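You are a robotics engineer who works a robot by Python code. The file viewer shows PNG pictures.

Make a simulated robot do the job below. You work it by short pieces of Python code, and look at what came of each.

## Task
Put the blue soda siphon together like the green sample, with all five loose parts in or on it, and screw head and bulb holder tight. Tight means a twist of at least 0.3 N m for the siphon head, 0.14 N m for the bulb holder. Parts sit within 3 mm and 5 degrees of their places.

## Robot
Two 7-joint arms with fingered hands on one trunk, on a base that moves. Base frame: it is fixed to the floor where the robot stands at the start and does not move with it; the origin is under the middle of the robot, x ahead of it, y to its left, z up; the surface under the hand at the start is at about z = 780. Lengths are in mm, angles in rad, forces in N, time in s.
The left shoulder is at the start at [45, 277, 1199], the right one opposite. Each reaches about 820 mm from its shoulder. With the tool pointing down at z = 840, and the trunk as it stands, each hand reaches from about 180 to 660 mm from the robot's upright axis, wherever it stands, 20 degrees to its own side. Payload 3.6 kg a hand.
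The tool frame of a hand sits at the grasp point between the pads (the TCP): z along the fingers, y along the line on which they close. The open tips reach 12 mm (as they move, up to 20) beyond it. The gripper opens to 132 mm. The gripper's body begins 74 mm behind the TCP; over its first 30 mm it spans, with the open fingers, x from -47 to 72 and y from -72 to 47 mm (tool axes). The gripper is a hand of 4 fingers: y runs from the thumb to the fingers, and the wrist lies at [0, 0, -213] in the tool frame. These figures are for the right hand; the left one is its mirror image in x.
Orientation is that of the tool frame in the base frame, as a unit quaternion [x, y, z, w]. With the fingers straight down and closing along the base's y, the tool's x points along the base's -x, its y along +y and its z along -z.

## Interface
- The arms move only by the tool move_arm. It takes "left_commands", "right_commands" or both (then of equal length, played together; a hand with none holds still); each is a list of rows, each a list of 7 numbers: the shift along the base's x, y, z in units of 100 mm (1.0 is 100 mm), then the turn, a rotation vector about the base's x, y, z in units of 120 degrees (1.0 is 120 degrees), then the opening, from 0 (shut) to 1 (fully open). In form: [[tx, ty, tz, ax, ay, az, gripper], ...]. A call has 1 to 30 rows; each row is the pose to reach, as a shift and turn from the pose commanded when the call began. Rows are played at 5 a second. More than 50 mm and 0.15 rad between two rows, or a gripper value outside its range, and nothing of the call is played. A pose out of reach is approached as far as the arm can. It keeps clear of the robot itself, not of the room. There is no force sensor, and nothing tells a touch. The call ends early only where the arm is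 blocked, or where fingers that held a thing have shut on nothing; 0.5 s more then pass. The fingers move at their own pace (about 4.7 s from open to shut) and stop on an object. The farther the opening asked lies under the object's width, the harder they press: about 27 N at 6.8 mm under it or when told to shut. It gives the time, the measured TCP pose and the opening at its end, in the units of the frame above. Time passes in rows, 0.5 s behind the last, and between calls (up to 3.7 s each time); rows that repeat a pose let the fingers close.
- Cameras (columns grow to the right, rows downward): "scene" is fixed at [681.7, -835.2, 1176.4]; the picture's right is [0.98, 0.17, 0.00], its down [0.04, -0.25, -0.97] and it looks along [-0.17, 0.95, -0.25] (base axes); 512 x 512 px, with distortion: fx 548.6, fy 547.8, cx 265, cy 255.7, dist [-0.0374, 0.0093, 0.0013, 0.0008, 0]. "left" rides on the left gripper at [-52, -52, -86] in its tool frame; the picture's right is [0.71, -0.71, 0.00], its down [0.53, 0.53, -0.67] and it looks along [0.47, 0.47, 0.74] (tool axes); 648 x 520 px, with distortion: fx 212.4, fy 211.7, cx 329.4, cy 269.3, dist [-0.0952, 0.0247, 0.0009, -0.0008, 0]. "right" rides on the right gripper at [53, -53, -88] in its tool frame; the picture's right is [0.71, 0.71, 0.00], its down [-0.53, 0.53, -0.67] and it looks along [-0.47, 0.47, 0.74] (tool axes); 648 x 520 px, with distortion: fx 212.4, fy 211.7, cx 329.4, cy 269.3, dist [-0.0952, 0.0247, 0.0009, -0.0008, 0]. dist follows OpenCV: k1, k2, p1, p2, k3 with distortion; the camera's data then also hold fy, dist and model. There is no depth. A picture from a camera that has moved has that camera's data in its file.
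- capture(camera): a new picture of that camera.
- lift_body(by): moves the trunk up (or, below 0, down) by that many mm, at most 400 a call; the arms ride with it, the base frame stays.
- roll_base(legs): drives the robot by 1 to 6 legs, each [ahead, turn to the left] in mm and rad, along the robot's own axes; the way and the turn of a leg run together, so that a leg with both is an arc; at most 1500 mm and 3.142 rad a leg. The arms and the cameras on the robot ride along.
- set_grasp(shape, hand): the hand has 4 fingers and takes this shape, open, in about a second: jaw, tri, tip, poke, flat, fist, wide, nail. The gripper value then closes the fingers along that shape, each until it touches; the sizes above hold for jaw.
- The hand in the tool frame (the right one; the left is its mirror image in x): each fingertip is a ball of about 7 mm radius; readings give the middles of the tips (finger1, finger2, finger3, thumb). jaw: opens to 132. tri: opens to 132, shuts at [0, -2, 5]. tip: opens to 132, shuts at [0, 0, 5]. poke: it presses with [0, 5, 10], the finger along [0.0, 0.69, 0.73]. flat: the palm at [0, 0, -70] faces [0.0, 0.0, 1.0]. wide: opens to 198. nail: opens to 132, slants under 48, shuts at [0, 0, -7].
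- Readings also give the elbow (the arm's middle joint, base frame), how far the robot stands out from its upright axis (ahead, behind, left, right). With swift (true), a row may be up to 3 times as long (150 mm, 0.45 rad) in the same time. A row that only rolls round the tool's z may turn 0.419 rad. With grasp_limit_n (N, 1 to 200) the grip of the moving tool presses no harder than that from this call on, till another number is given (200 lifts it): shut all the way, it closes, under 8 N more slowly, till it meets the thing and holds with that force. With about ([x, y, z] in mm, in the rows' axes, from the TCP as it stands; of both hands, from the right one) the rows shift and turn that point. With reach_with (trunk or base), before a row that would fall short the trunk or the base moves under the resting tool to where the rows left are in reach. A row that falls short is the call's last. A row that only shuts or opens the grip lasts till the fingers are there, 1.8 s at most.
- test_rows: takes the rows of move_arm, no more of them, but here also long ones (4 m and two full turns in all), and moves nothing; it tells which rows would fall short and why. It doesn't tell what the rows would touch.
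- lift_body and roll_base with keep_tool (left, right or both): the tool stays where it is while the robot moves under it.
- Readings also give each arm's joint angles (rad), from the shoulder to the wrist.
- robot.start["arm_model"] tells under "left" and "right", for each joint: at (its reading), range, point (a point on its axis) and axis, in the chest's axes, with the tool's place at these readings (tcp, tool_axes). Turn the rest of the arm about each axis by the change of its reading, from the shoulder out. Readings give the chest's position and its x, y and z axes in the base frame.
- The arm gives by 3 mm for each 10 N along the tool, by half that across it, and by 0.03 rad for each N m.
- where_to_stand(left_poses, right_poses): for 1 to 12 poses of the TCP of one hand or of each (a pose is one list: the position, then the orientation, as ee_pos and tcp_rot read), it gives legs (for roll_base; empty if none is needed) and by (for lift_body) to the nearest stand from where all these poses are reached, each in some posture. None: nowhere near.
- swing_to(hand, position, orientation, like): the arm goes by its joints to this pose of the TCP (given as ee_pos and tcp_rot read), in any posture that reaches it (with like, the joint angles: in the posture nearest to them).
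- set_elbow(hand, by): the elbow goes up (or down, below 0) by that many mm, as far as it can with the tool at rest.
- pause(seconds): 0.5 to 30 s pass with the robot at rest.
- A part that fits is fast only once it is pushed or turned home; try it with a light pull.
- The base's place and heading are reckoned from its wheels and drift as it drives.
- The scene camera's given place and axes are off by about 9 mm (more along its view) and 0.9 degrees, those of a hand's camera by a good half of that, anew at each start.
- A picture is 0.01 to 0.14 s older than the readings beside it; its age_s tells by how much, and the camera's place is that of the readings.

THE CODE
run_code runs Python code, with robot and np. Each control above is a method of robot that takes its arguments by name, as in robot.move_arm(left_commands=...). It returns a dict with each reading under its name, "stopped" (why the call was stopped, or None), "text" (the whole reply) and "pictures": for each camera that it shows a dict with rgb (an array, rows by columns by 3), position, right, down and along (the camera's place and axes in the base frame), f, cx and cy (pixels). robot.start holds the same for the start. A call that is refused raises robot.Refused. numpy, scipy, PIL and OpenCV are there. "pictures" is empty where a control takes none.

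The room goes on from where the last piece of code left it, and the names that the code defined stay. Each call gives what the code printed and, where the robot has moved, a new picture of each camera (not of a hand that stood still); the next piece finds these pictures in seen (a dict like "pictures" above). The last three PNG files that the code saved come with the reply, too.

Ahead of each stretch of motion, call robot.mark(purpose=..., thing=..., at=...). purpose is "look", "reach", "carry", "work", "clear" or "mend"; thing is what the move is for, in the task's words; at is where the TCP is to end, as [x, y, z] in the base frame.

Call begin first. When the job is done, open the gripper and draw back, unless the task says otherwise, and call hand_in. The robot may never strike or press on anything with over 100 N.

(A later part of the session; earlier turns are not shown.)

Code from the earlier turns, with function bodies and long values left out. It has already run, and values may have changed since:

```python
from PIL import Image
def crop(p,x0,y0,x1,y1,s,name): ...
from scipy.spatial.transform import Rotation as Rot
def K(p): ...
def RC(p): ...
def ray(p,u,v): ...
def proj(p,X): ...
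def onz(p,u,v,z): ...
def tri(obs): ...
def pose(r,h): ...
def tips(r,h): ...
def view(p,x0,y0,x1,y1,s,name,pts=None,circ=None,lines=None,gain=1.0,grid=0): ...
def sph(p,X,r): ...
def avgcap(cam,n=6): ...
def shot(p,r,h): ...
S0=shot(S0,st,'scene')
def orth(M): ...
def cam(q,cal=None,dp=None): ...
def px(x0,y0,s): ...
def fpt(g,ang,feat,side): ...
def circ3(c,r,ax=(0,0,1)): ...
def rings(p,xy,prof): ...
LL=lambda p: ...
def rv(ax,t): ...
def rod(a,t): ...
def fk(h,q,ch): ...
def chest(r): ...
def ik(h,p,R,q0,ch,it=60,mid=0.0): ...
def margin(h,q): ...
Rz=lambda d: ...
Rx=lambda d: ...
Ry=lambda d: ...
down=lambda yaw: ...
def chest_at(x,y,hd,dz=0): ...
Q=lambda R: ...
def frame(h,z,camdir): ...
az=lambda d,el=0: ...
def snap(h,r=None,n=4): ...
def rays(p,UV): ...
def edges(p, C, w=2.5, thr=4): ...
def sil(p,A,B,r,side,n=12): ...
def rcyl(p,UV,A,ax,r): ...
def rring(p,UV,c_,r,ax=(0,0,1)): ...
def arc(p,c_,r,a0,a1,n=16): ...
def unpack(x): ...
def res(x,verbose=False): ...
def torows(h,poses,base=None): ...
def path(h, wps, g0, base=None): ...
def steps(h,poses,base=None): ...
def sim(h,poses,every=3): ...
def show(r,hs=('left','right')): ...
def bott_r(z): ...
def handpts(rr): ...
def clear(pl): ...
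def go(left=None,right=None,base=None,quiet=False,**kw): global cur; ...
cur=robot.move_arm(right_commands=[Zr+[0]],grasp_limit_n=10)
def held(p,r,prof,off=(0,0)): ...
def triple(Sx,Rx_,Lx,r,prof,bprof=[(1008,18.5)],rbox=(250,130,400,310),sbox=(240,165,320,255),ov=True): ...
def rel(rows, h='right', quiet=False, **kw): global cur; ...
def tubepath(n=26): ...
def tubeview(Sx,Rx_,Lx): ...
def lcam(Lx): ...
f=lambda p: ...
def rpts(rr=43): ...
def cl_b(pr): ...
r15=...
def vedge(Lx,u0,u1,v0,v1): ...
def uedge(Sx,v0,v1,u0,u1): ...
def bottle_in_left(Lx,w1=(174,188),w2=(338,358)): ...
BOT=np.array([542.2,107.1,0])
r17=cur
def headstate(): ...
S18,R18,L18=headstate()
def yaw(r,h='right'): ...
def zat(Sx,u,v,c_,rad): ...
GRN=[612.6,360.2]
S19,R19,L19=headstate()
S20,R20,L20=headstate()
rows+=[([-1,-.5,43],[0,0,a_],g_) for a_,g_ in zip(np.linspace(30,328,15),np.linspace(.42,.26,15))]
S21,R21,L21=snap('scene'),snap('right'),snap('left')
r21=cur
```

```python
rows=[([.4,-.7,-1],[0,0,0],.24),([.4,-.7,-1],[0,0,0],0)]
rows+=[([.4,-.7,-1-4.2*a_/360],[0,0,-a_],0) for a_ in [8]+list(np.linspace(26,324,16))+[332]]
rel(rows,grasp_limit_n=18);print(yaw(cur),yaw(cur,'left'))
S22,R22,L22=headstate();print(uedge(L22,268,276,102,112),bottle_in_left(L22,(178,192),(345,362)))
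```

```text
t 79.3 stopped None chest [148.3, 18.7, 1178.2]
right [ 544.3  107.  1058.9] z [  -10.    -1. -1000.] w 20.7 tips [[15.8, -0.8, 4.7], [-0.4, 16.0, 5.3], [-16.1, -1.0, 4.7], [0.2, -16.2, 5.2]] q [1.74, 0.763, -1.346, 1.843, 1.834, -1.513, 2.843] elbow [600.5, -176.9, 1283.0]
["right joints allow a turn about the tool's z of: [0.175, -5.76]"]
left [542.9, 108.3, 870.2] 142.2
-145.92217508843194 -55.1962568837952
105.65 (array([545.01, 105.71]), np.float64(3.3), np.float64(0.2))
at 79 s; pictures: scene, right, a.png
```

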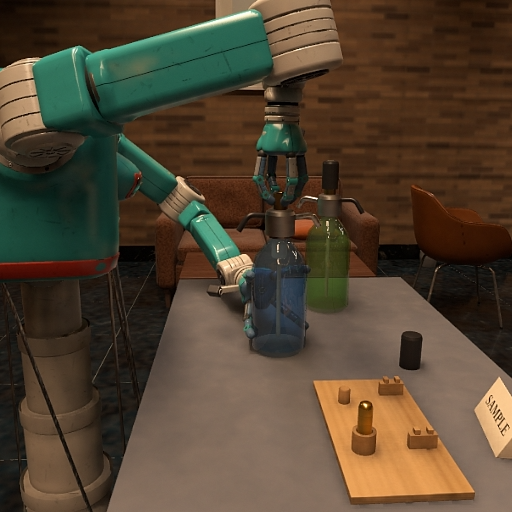

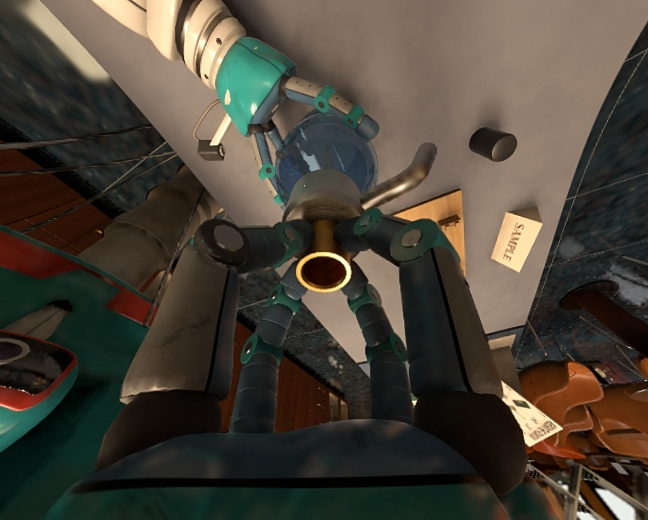

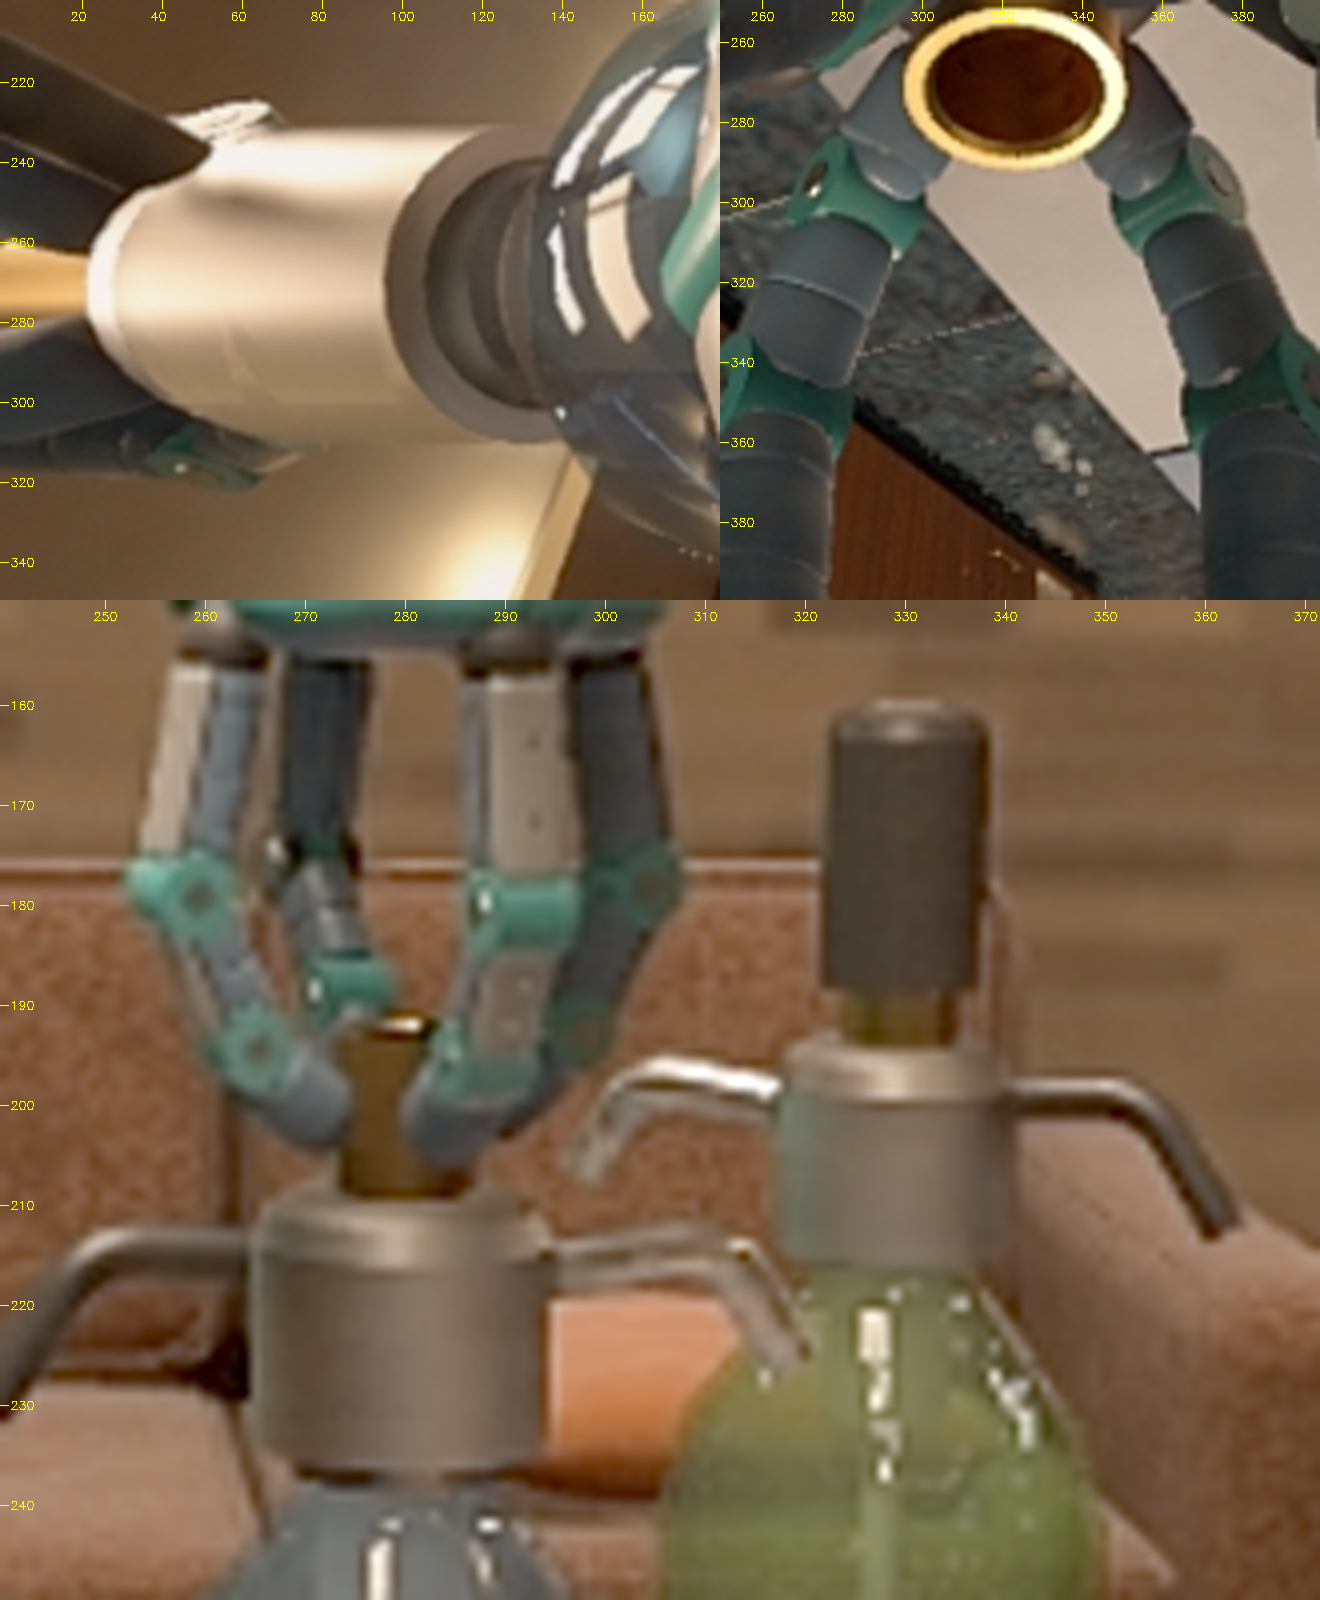

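```python
def defl(r):
    o=[]
    for h in('right','left'):
        t,R,_,_=fk(h,r[h+'_joint angles'],chest(r));p,Rm=pose(r,h);o+=[h,(p-t).round(1),(Rot.from_matrix(Rm@R.T).as_rotvec()*1000).round(0)]
    return o
r22=cur
for r_ in(r15,r17,r21,r22): print(*defl(r_))
print('bottom',zat(S22,279,vedge(S22,275,284,234,237),BOT,25.3))
rows=[([-.5,0,0],[0,0,0],.25)]+[([-.5,0,0],[0,0,a_],g_) for a_,g_ in zip([10]+list(np.linspace(30,312,14)),np.linspace(.27,.48,15))]
rows+=[([-.5,0,z],[0,0,312],.48) for z in(-10,-28,-40)]+[([-.5,0,-40],[0,0,312],.44)]
rel(rows);print(yaw(cur),*defl(cur))
S23,R23,L23=snap('scene'),snap('right'),snap('left');r23=cur
triple(S23,R23,L23,r23,[],bprof=[(994.5,25.3),(1068.1,12.5)],rbox=(240,170,410,390))
```

```text
right [ 0.1 -1.3 -1.5] [ 1. -0. -1.] left [ 1.  -1.  -2.5] [ 0.  2. -1.]
right [ 1.5 -0.5 -2.5] [ 2.  1. -1.] left [ 0.4 -0.7 -3.3] [ 2.  3. -2.]
right [ 1.1 -0.  -0.8] [ 1.  2. -1.] left [ 2.3  0.4 -0.9] [-1.  0.  1.]
right [ 2.5 -0.3 -2.2] [-1.  3. -1.] left [ 2.1  0.5 -0.8] [-0. -0. -0.]
bottom 994.9391331896366
t 85.2 stopped None chest [148.6, 17.7, 1176.2]
right [ 543.3  107.  1018.7] z [   -2.     2. -1000.] w 55.4 tips [[36.0, 0.2, 5.4], [0.3, 34.4, 4.2], [-35.0, 0.1, 4.8], [0.3, -34.5, 6.0]] q [1.456, 0.668, -1.101, 1.869, 1.597, -1.707, -2.552] elbow [610.6, -171.6, 1194.4]
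["right joints allow a turn about the tool's z of: [5.585, -0.349]"]
left [542.9, 108.3, 870.2] 142.2
166.10506752305756 right [ 2.3  0.4 -3. ] [-2.  2. -4.] left [ 1.7  1.1 -1.1] [-1.  0.  1.]
at 85 s; pictures: scene, right, a.png, b.png, c.png
```

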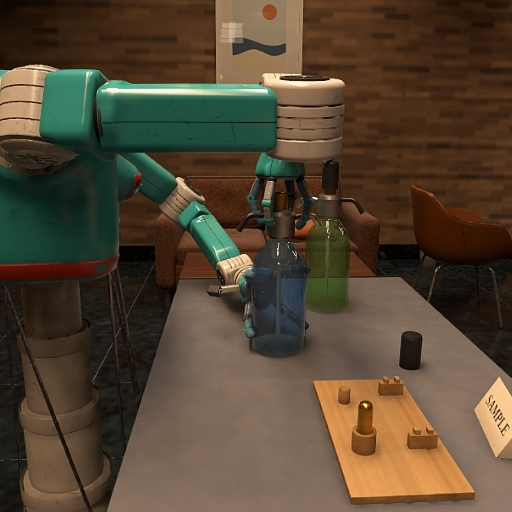

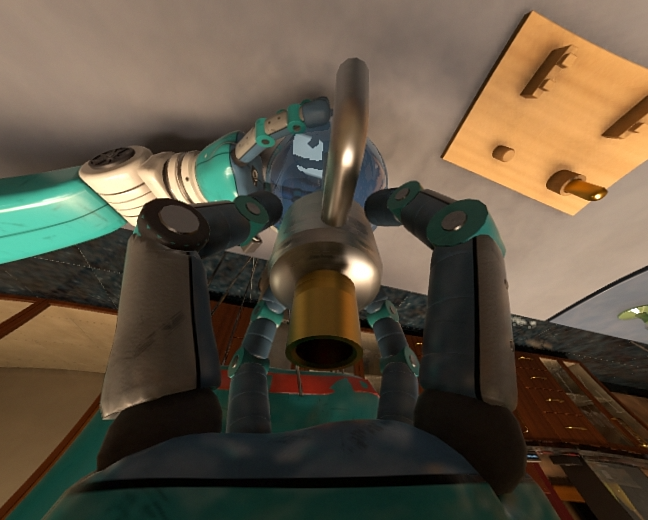

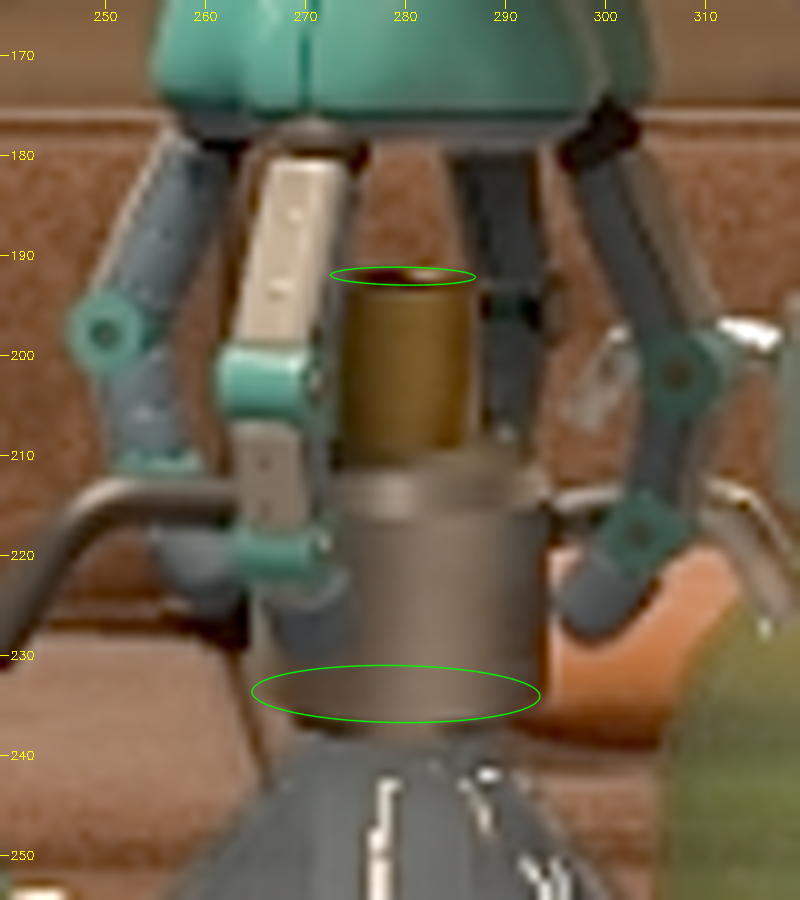

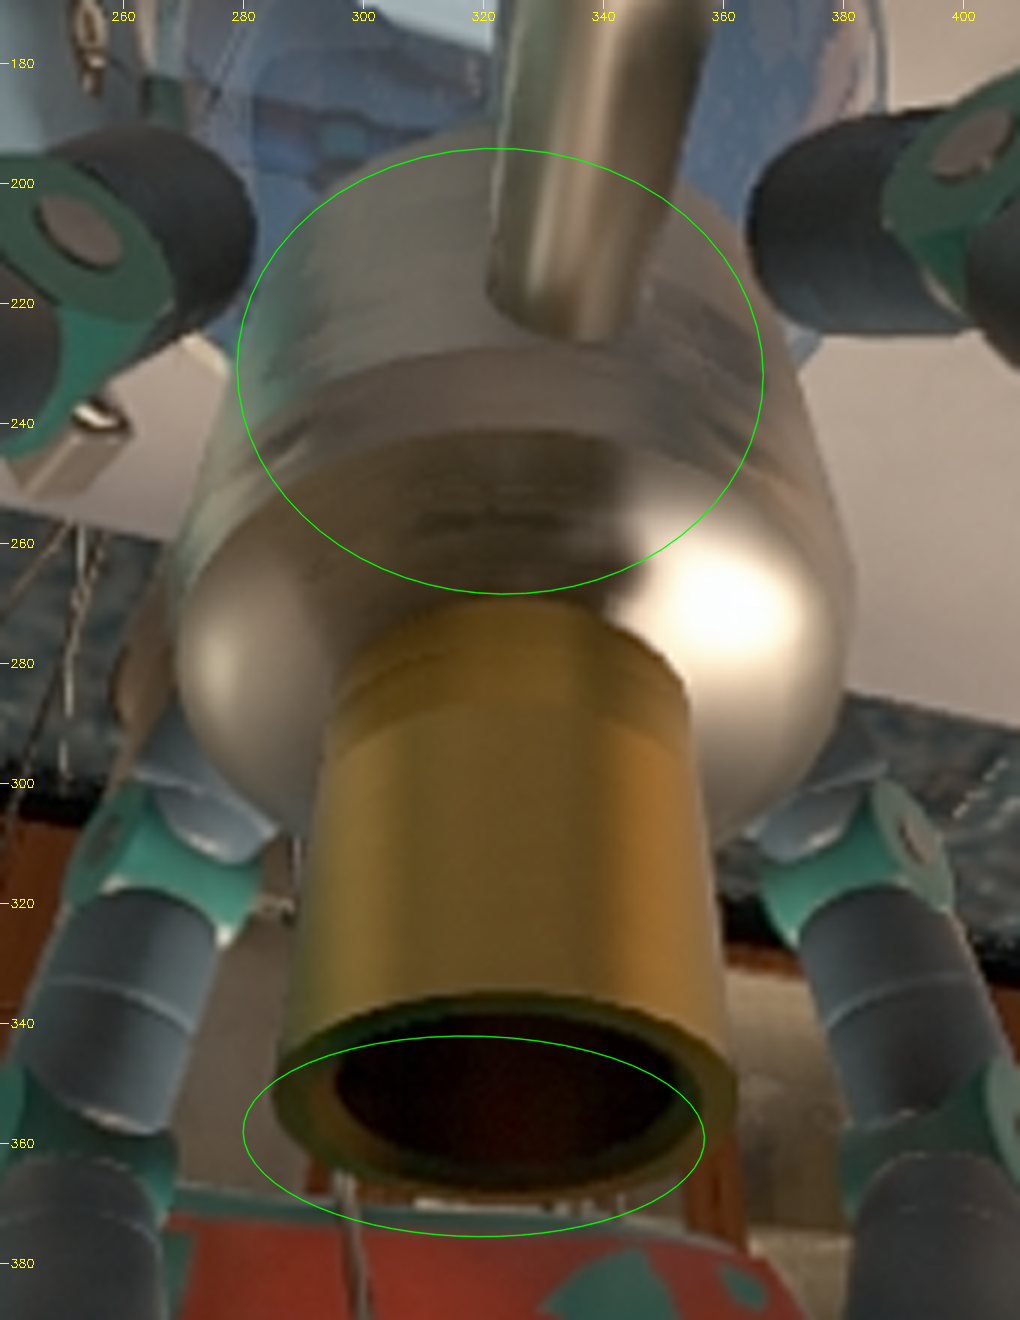

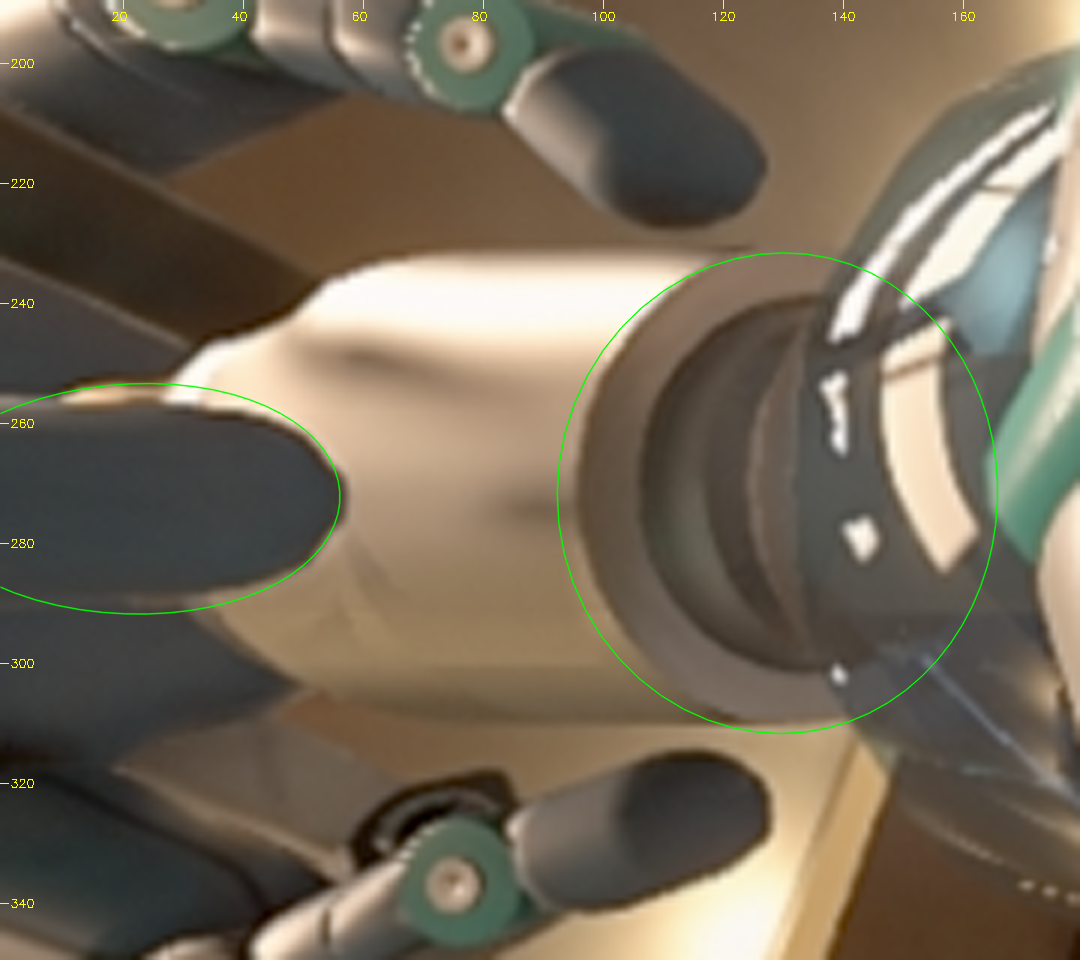

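```python
rows=[([0,-.5,0],[0,0,0],0)]*2
rows+=[([0,-.5,-4*a_/360],[0,0,-a_],0) for a_ in [8,26,46,66,86,106,126,146,162,170]]
rel([([0,0,0],[0,0,0],0)]+rows[2:],grasp_limit_n=20)
YC=166.1-170
def mon(u0=104,u1=116):
    Rx_,Lx=snap('right',n=2),snap('left',n=3)
    print('yaw err',round((yaw(cur)-YC+180)%360-180,2),'left',round(yaw(cur,'left'),2),'spout',uedge(Rx_,80,90,250,345),'head u',uedge(Lx,268,276,u0,u1),cur['right_ee_pos'],cur['left_ee_pos'],*defl(cur),bottle_in_left(Lx,(178,192),(345,362)));return Rx_,Lx
print(uedge(R23,80,90,250,345));R24,L24=mon()
```

```text
t 88.5 stopped None chest [147.7, 18.7, 1177.7]
right [ 543.9  105.3 1017.8] z [    4.     2. -1000.] w 44.7 tips [[30.0, -0.4, 5.1], [0.4, 30.4, 5.0], [-28.9, 0.0, 5.0], [0.0, -28.0, 5.2]] q [1.47, 0.677, -1.131, 1.871, 1.6, -1.684, 0.421] elbow [611.3, -175.8, 1200.9]
["right joints allow a turn about the tool's z of: [2.618, -3.316]"]
left [542.7, 108.5, 870.3] 142.9
335.55
yaw err -0.34 left -55.06 spout 331.35 head u 107.85 [543.9, 105.3, 1017.8] [542.7, 108.5, 870.3] right [ 2.3 -1.4 -1.9] [ 1.  3. -2.] left [ 3.1 -0.4 -0.6] [-1. -3.  2.] (array([545.26, 105.48]), np.float64(3.9), np.float64(0.4))
at 88 s; pictures: scene, right
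```

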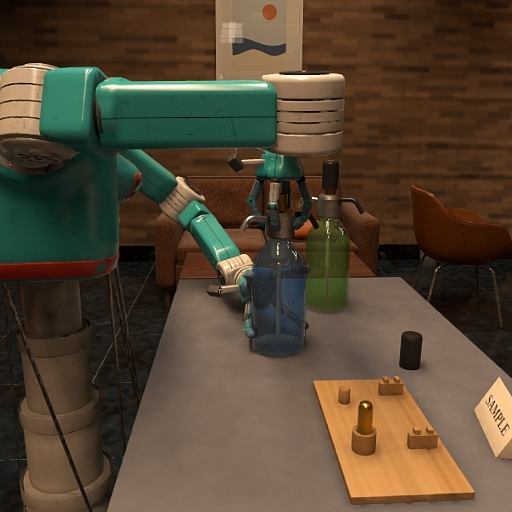

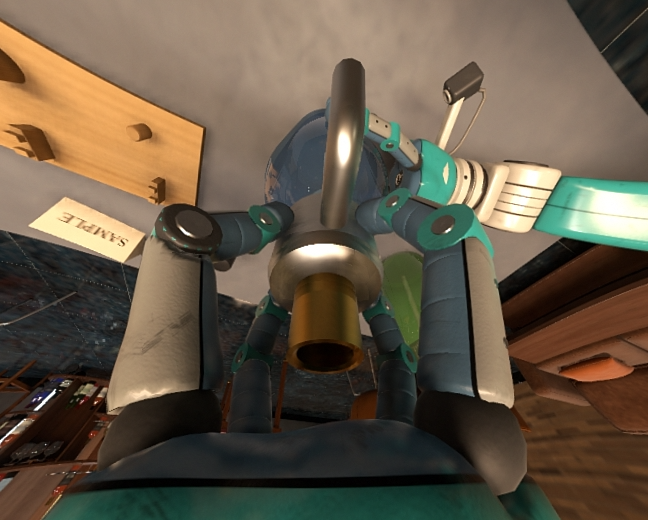

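```python
def spout_ang(Rx_):
    im=np.asarray(Rx_['rgb'],np.float32)[66:76].mean((0,2));u=np.arange(230,380);d=np.clip(np.median(im[230:400])-im[230:380]-8,0,None);return (u*d).sum()/d.sum()
s0=spout_ang(R24);print(s0)
for i in range(4):
    rel([([0,0,-3.6*a_/360],[0,0,-a_],0) for a_ in(10,20,28)],quiet=True);YC-=28
    R25,L25=mon();s1=spout_ang(R25);print(s1,cur['stopped'],cur['right_joint angles'][6])
    if cur['stopped'] or abs(s1-s0)>6 or (yaw(cur)-YC+180)%360-180>.3: break
S25,_,_=headstate()
```

```text
349.4474207856657
yaw err -0.15 left -55.21 spout 331.65 head u 108.75 [543.9, 105.2, 1017.6] [542.7, 108.8, 870.2] right [ 2.5 -1.3 -1.2] [-2. -0.  1.] left [ 2.7 -0.7 -0.5] [-1. -0. -2.] (array([545.2 , 105.68]), np.float64(4.0), np.float64(0.3))
348.83536622245725 None 0.904
yaw err 0.15 left -55.05 spout 331.95 head u 109.55 [543.4, 104.9, 1017.3] [542.7, 108.6, 870.2] right [ 2.5 -1.1 -1.3] [-0.  0.  3.] left [ 2.8 -0.6 -1.1] [-0.  0.  0.] (array([545.25, 105.61]), np.float64(3.9), np.float64(0.4))
356.0946278720398 None 1.395
at 91 s; pictures: scene, right, a.png
```

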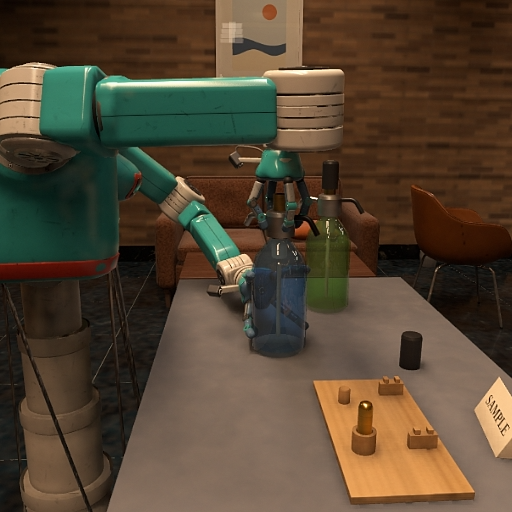

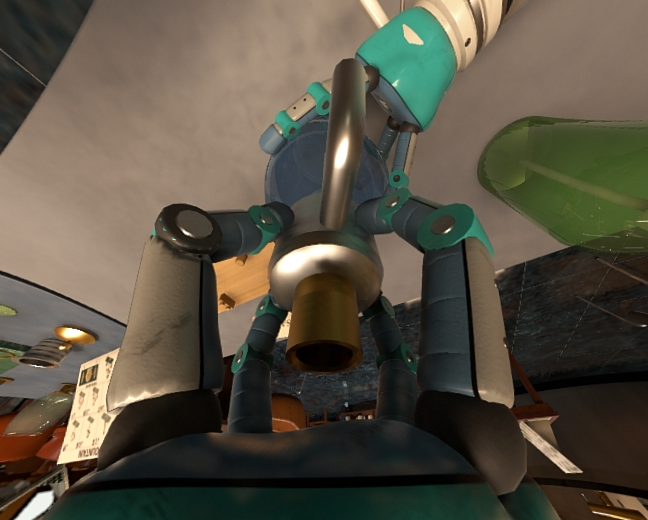

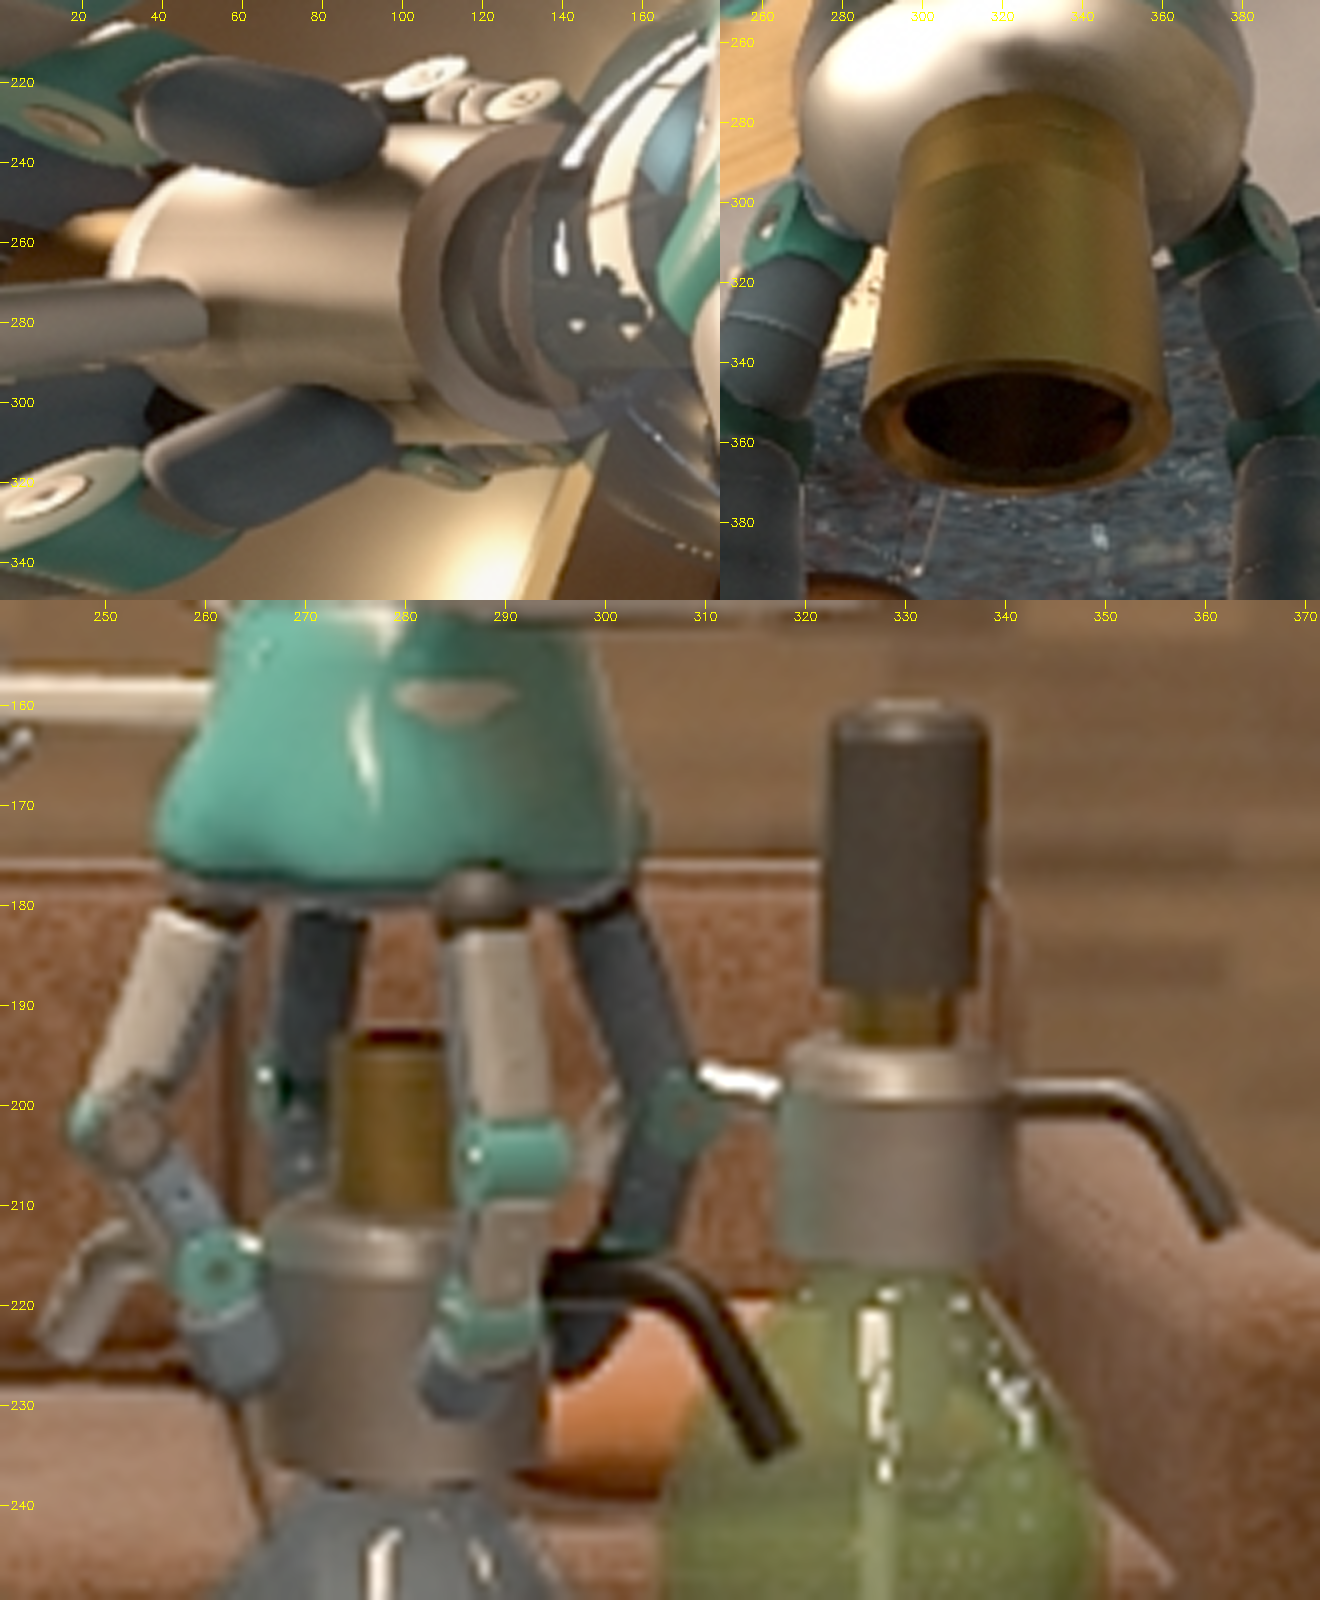

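```python
for i in range(3):
    rel([([0,0,-3.6*a_/360],[0,0,-a_],0) for a_ in(8,16,22)],quiet=True);YC-=22
    R25,L25=mon();s1=uedge(R25,80,90,250,345);print(cur['stopped'],cur['right_joint angles'][6])
    if cur['stopped'] or abs(s1-331.7)>5 or (yaw(cur)-YC+180)%360-180>.55: break
S25,_,_=headstate()
```

```text
yaw err 0.34 left -55.2 spout 331.1 head u 109.8 [544.5, 106.2, 1017.3] [542.8, 108.5, 870.3] right [ 4.   0.1 -1. ] [ 2.  2. -0.] left [ 3.1  0.2 -1.2] [ 2.  0. -0.] (array([545.42, 105.53]), np.float64(3.9), np.float64(0.4))
None 1.77
yaw err -0.07 left -55.05 spout 281.75 head u 110.5 [544.6, 106.4, 1017.1] [542.8, 108.6, 870.3] right [ 4.2 -0.2 -1.3] [ 2.  0. -3.] left [ 3.2  0.1 -0.8] [ 1. -0.  2.] (array([545.38, 105.58]), np.float64(4.0), np.float64(0.4))
None 2.155
at 93 s; pictures: scene, right, a.png
```

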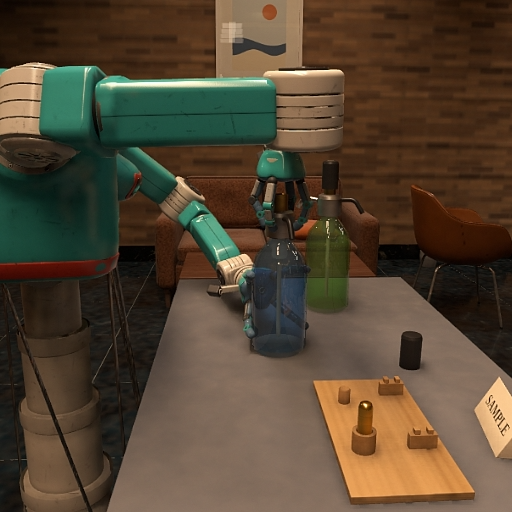

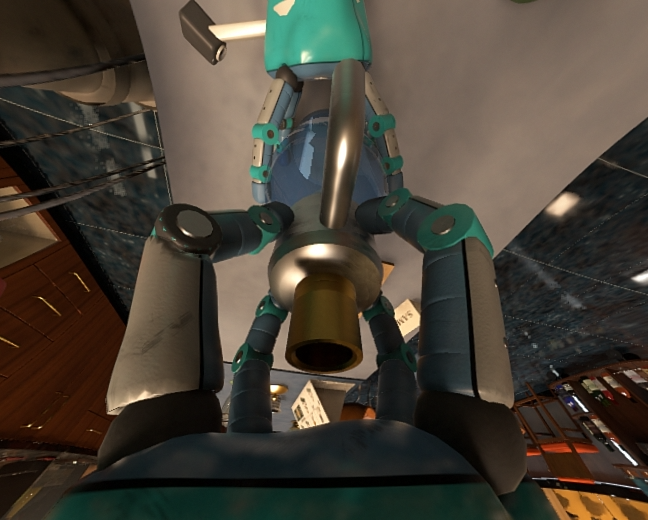

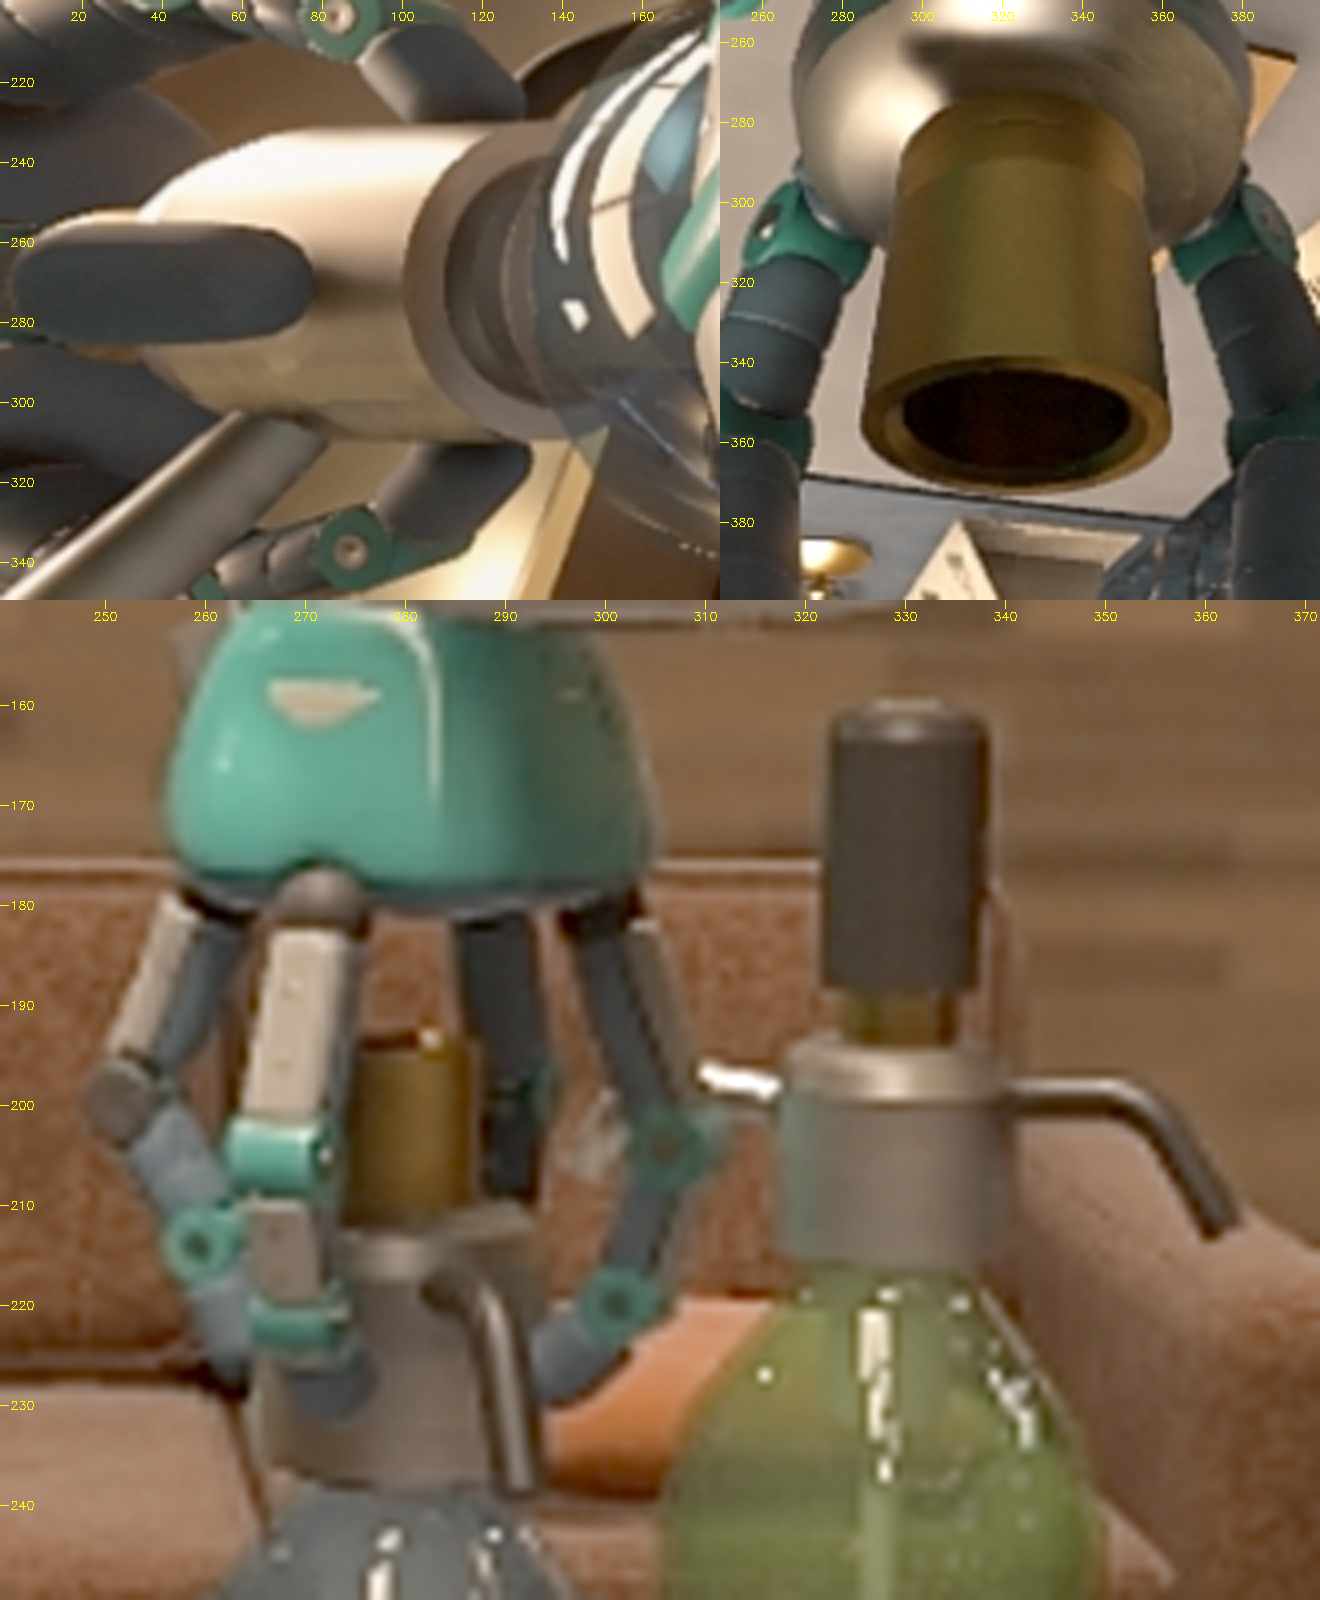

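```python
for i in range(2):
    rel([([0,0,-3.6*a_/360],[0,0,-a_],0) for a_ in(8,16,21.5)],quiet=True);YC-=21.5
    R25,L25=mon();s1=uedge(R25,130,150,305,335);print(s1,cur['stopped'],cur['right_joint angles'][6])
    if cur['stopped'] or s1<321 or (yaw(cur)-YC+180)%360-180>.7: break
S25,_,_=headstate()
```

```text
yaw err -0.09 left -55.0 spout 259.05 head u 110.65 [544.2, 106.7, 1016.9] [542.7, 108.7, 870.2] right [ 3.9 -0.3 -1.5] [-2.  4. -2.] left [ 2.9 -0.7 -1.2] [-2.  1.  1.] (array([545.64, 105.3 ]), np.float64(4.5), np.float64(0.5))
334.95 None 2.534
yaw err 0.14 left -55.08 spout 264.95 head u 111.4 [543.5, 105.2, 1016.0] [542.8, 108.7, 870.3] right [ 1.2 -1.3 -3. ] [-4.  1.  2.] left [ 1.7  0.5 -1.3] [-1. -1. -0.] (array([545.74, 105.27]), np.float64(4.5), np.float64(0.4))
333.8 None 2.902
at 95 s; pictures: scene, right, left, a.png
```

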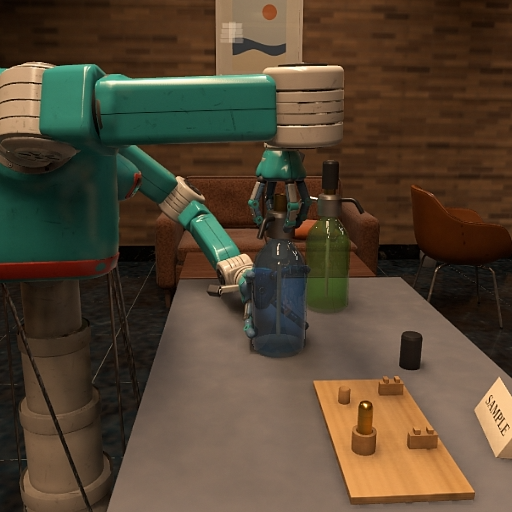

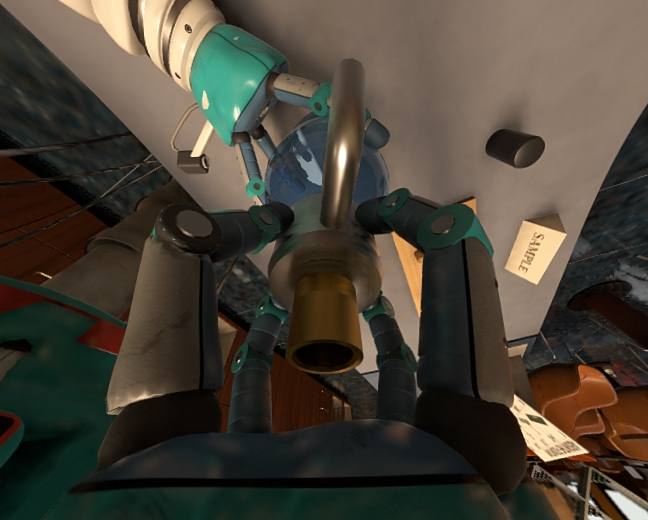

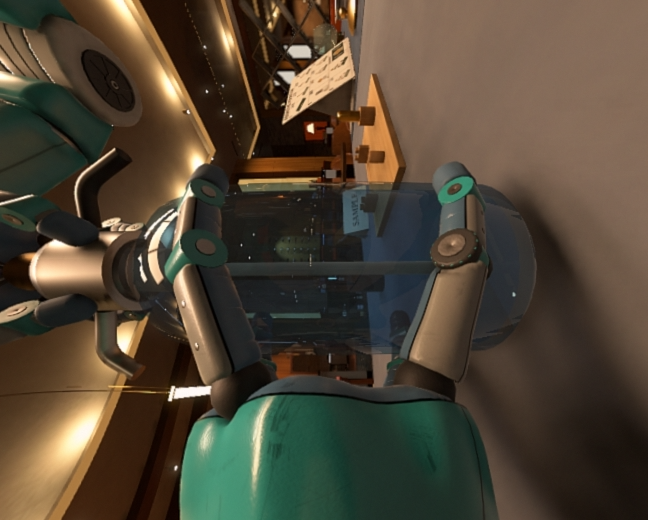

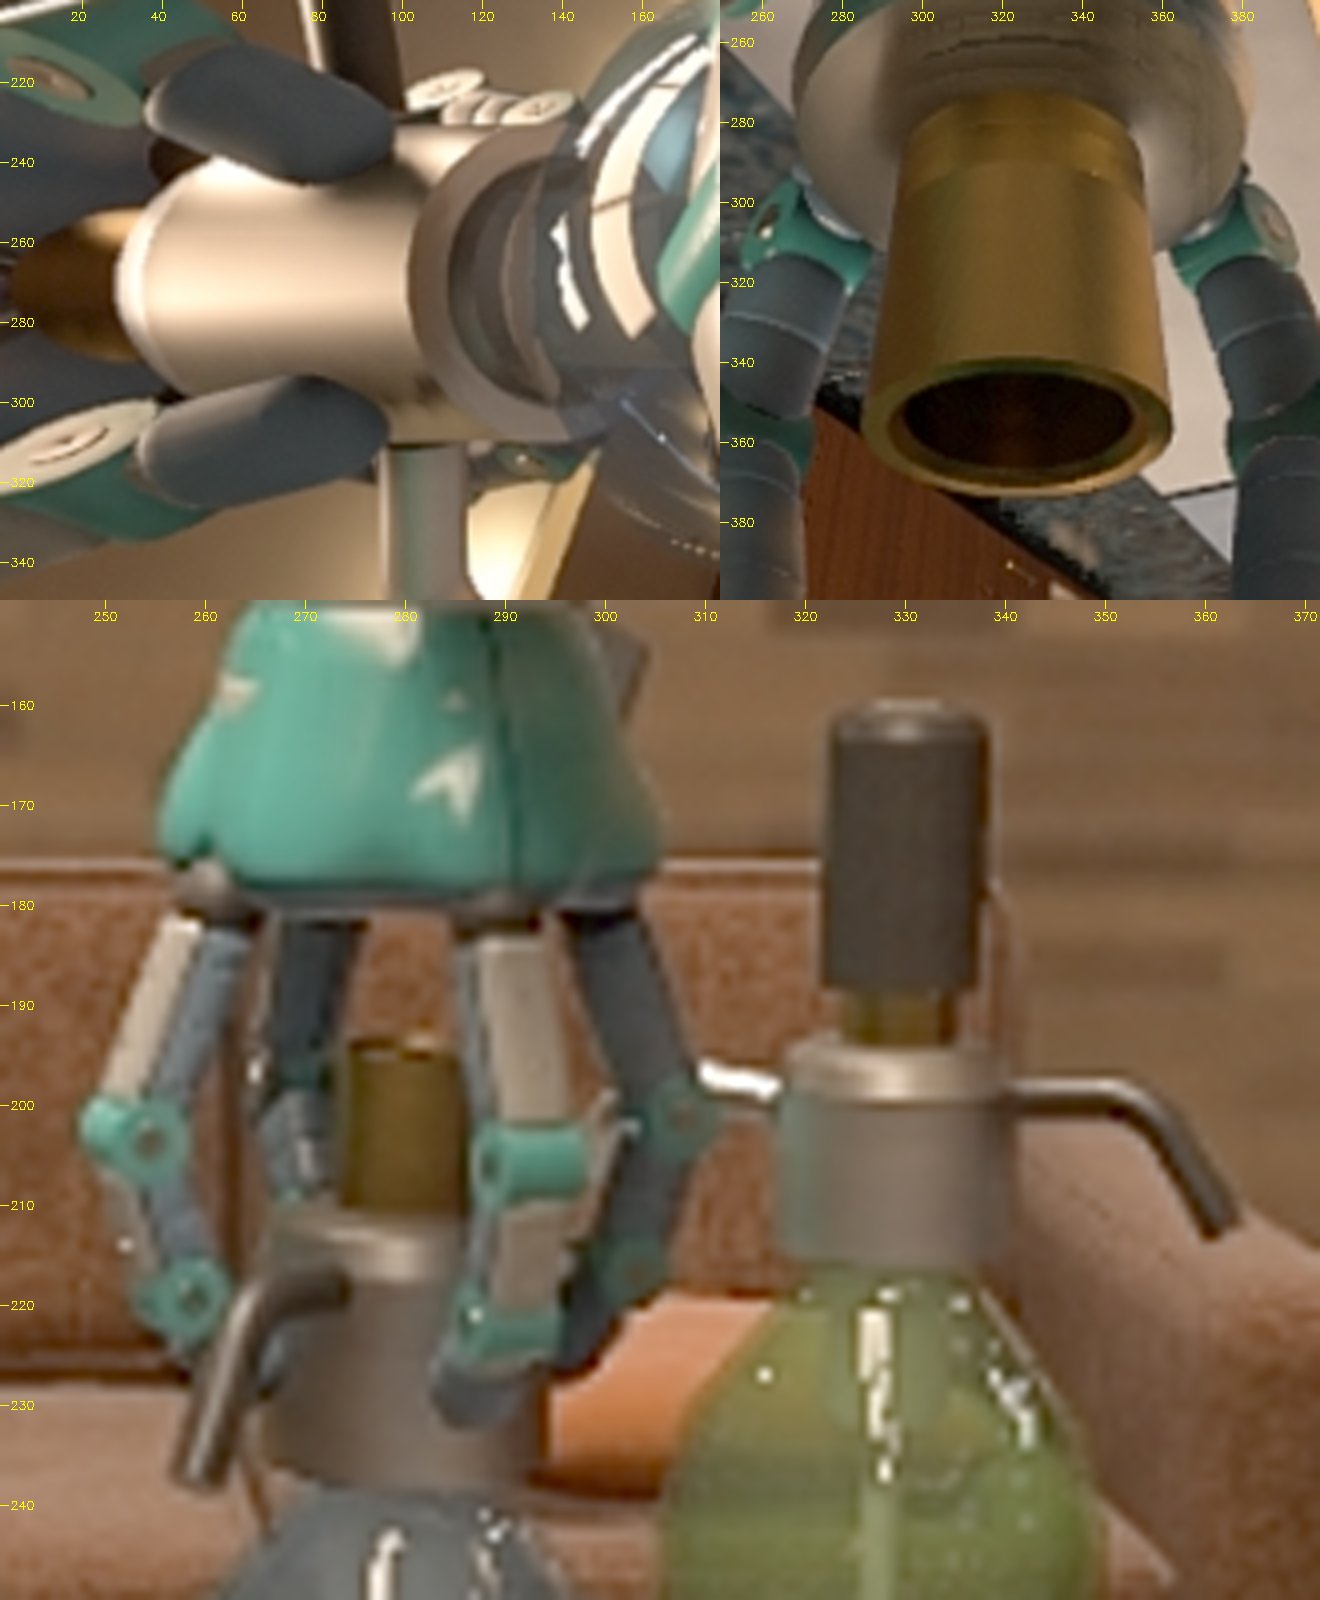

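```python
rows=[([0,0,.5],[0,0,0],.45),([0,0,10],[0,0,0],.46),([0,0,28],[0,0,0],.46),([0,0,40],[0,0,3],.46),([0,0,40],[0,0,11],.46)]
rows+=[([0,0,40],[0,0,a_],.46) for a_ in np.linspace(30,264,12)]
rows+=[([0,0,38],[0,0,270],.46),([0,0,26],[0,0,270],.46),([0,0,10],[0,0,270],.46),([0,0,0],[0,0,270],.44)]
rel(rows);YC+=270
R26,L26=mon()
```

```text
t 100.7 stopped None chest [148.3, 18.1, 1179.1]
right [ 543.5  104.9 1015.5] z [    1.     6. -1000.] w 58.2 tips [[36.1, 0.5, 4.1], [0.6, 35.6, 4.5], [-36.4, -0.1, 4.8], [-0.1, -36.1, 6.3]] q [1.452, 0.675, -1.121, 1.873, 1.592, -1.686, -1.806] elbow [611.8, -174.4, 1196.5]
["right joints allow a turn about the tool's z of: [4.712, -1.047]"]
left [542.5, 109.0, 870.2] 142.5
yaw err 0.18 left -55.02 spout 341.5 head u 111.55 [543.5, 104.9, 1015.5] [542.5, 109.0, 870.2] right [ 1.9 -0.8 -2.3] [ 2. -2. -1.] left [ 1.9  0.1 -1.4] [-3.  3.  1.] (array([545.33, 105.49]), np.float64(4.5), np.float64(0.3))
at 101 s; pictures: scene, right, left
```

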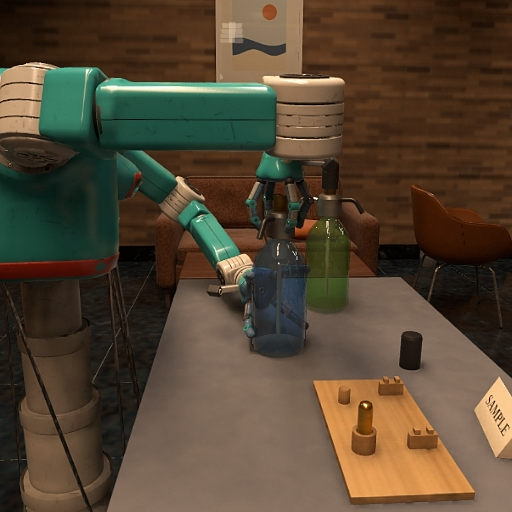

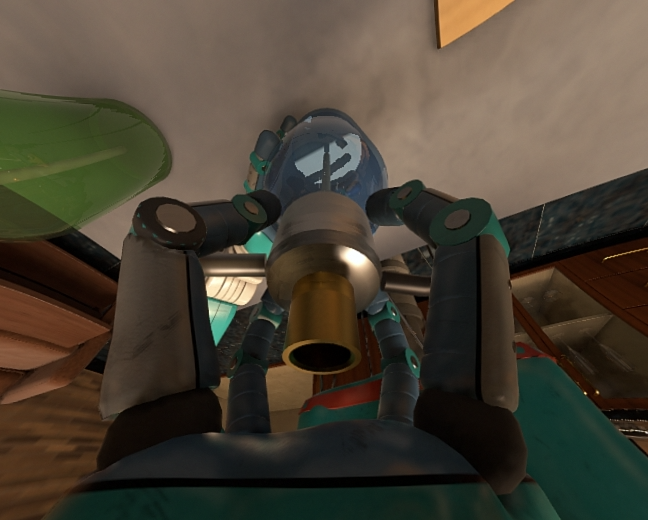

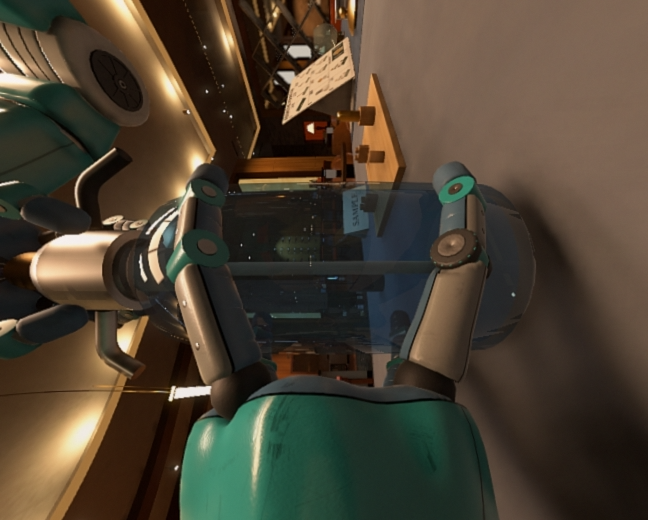

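```python
rel([([0,0,0],[0,0,0],0)]+[([0,0,-3.4*a_/360],[0,0,-a_],0) for a_ in(8,18,26)],quiet=True,grasp_limit_n=20);YC-=26
R27,L27=mon()
Image.fromarray(np.vstack([view(x,190,220,460,320,4,None,gain=1.4,grid=10) for x in(R26,R27)])).save('a.png')
```

```text
yaw err 0.28 left -55.02 spout 324.4 head u 111.75 [542.8, 106.7, 1015.2] [542.6, 108.9, 870.2] right [ 0.6  1.6 -1.3] [-1.  0. -0.] left [ 1.7  1.9 -0.6] [-2.  3.  0.] (array([545.36, 105.41]), np.float64(4.4), np.float64(0.3))
at 103 s; pictures: scene, right, a.png
```

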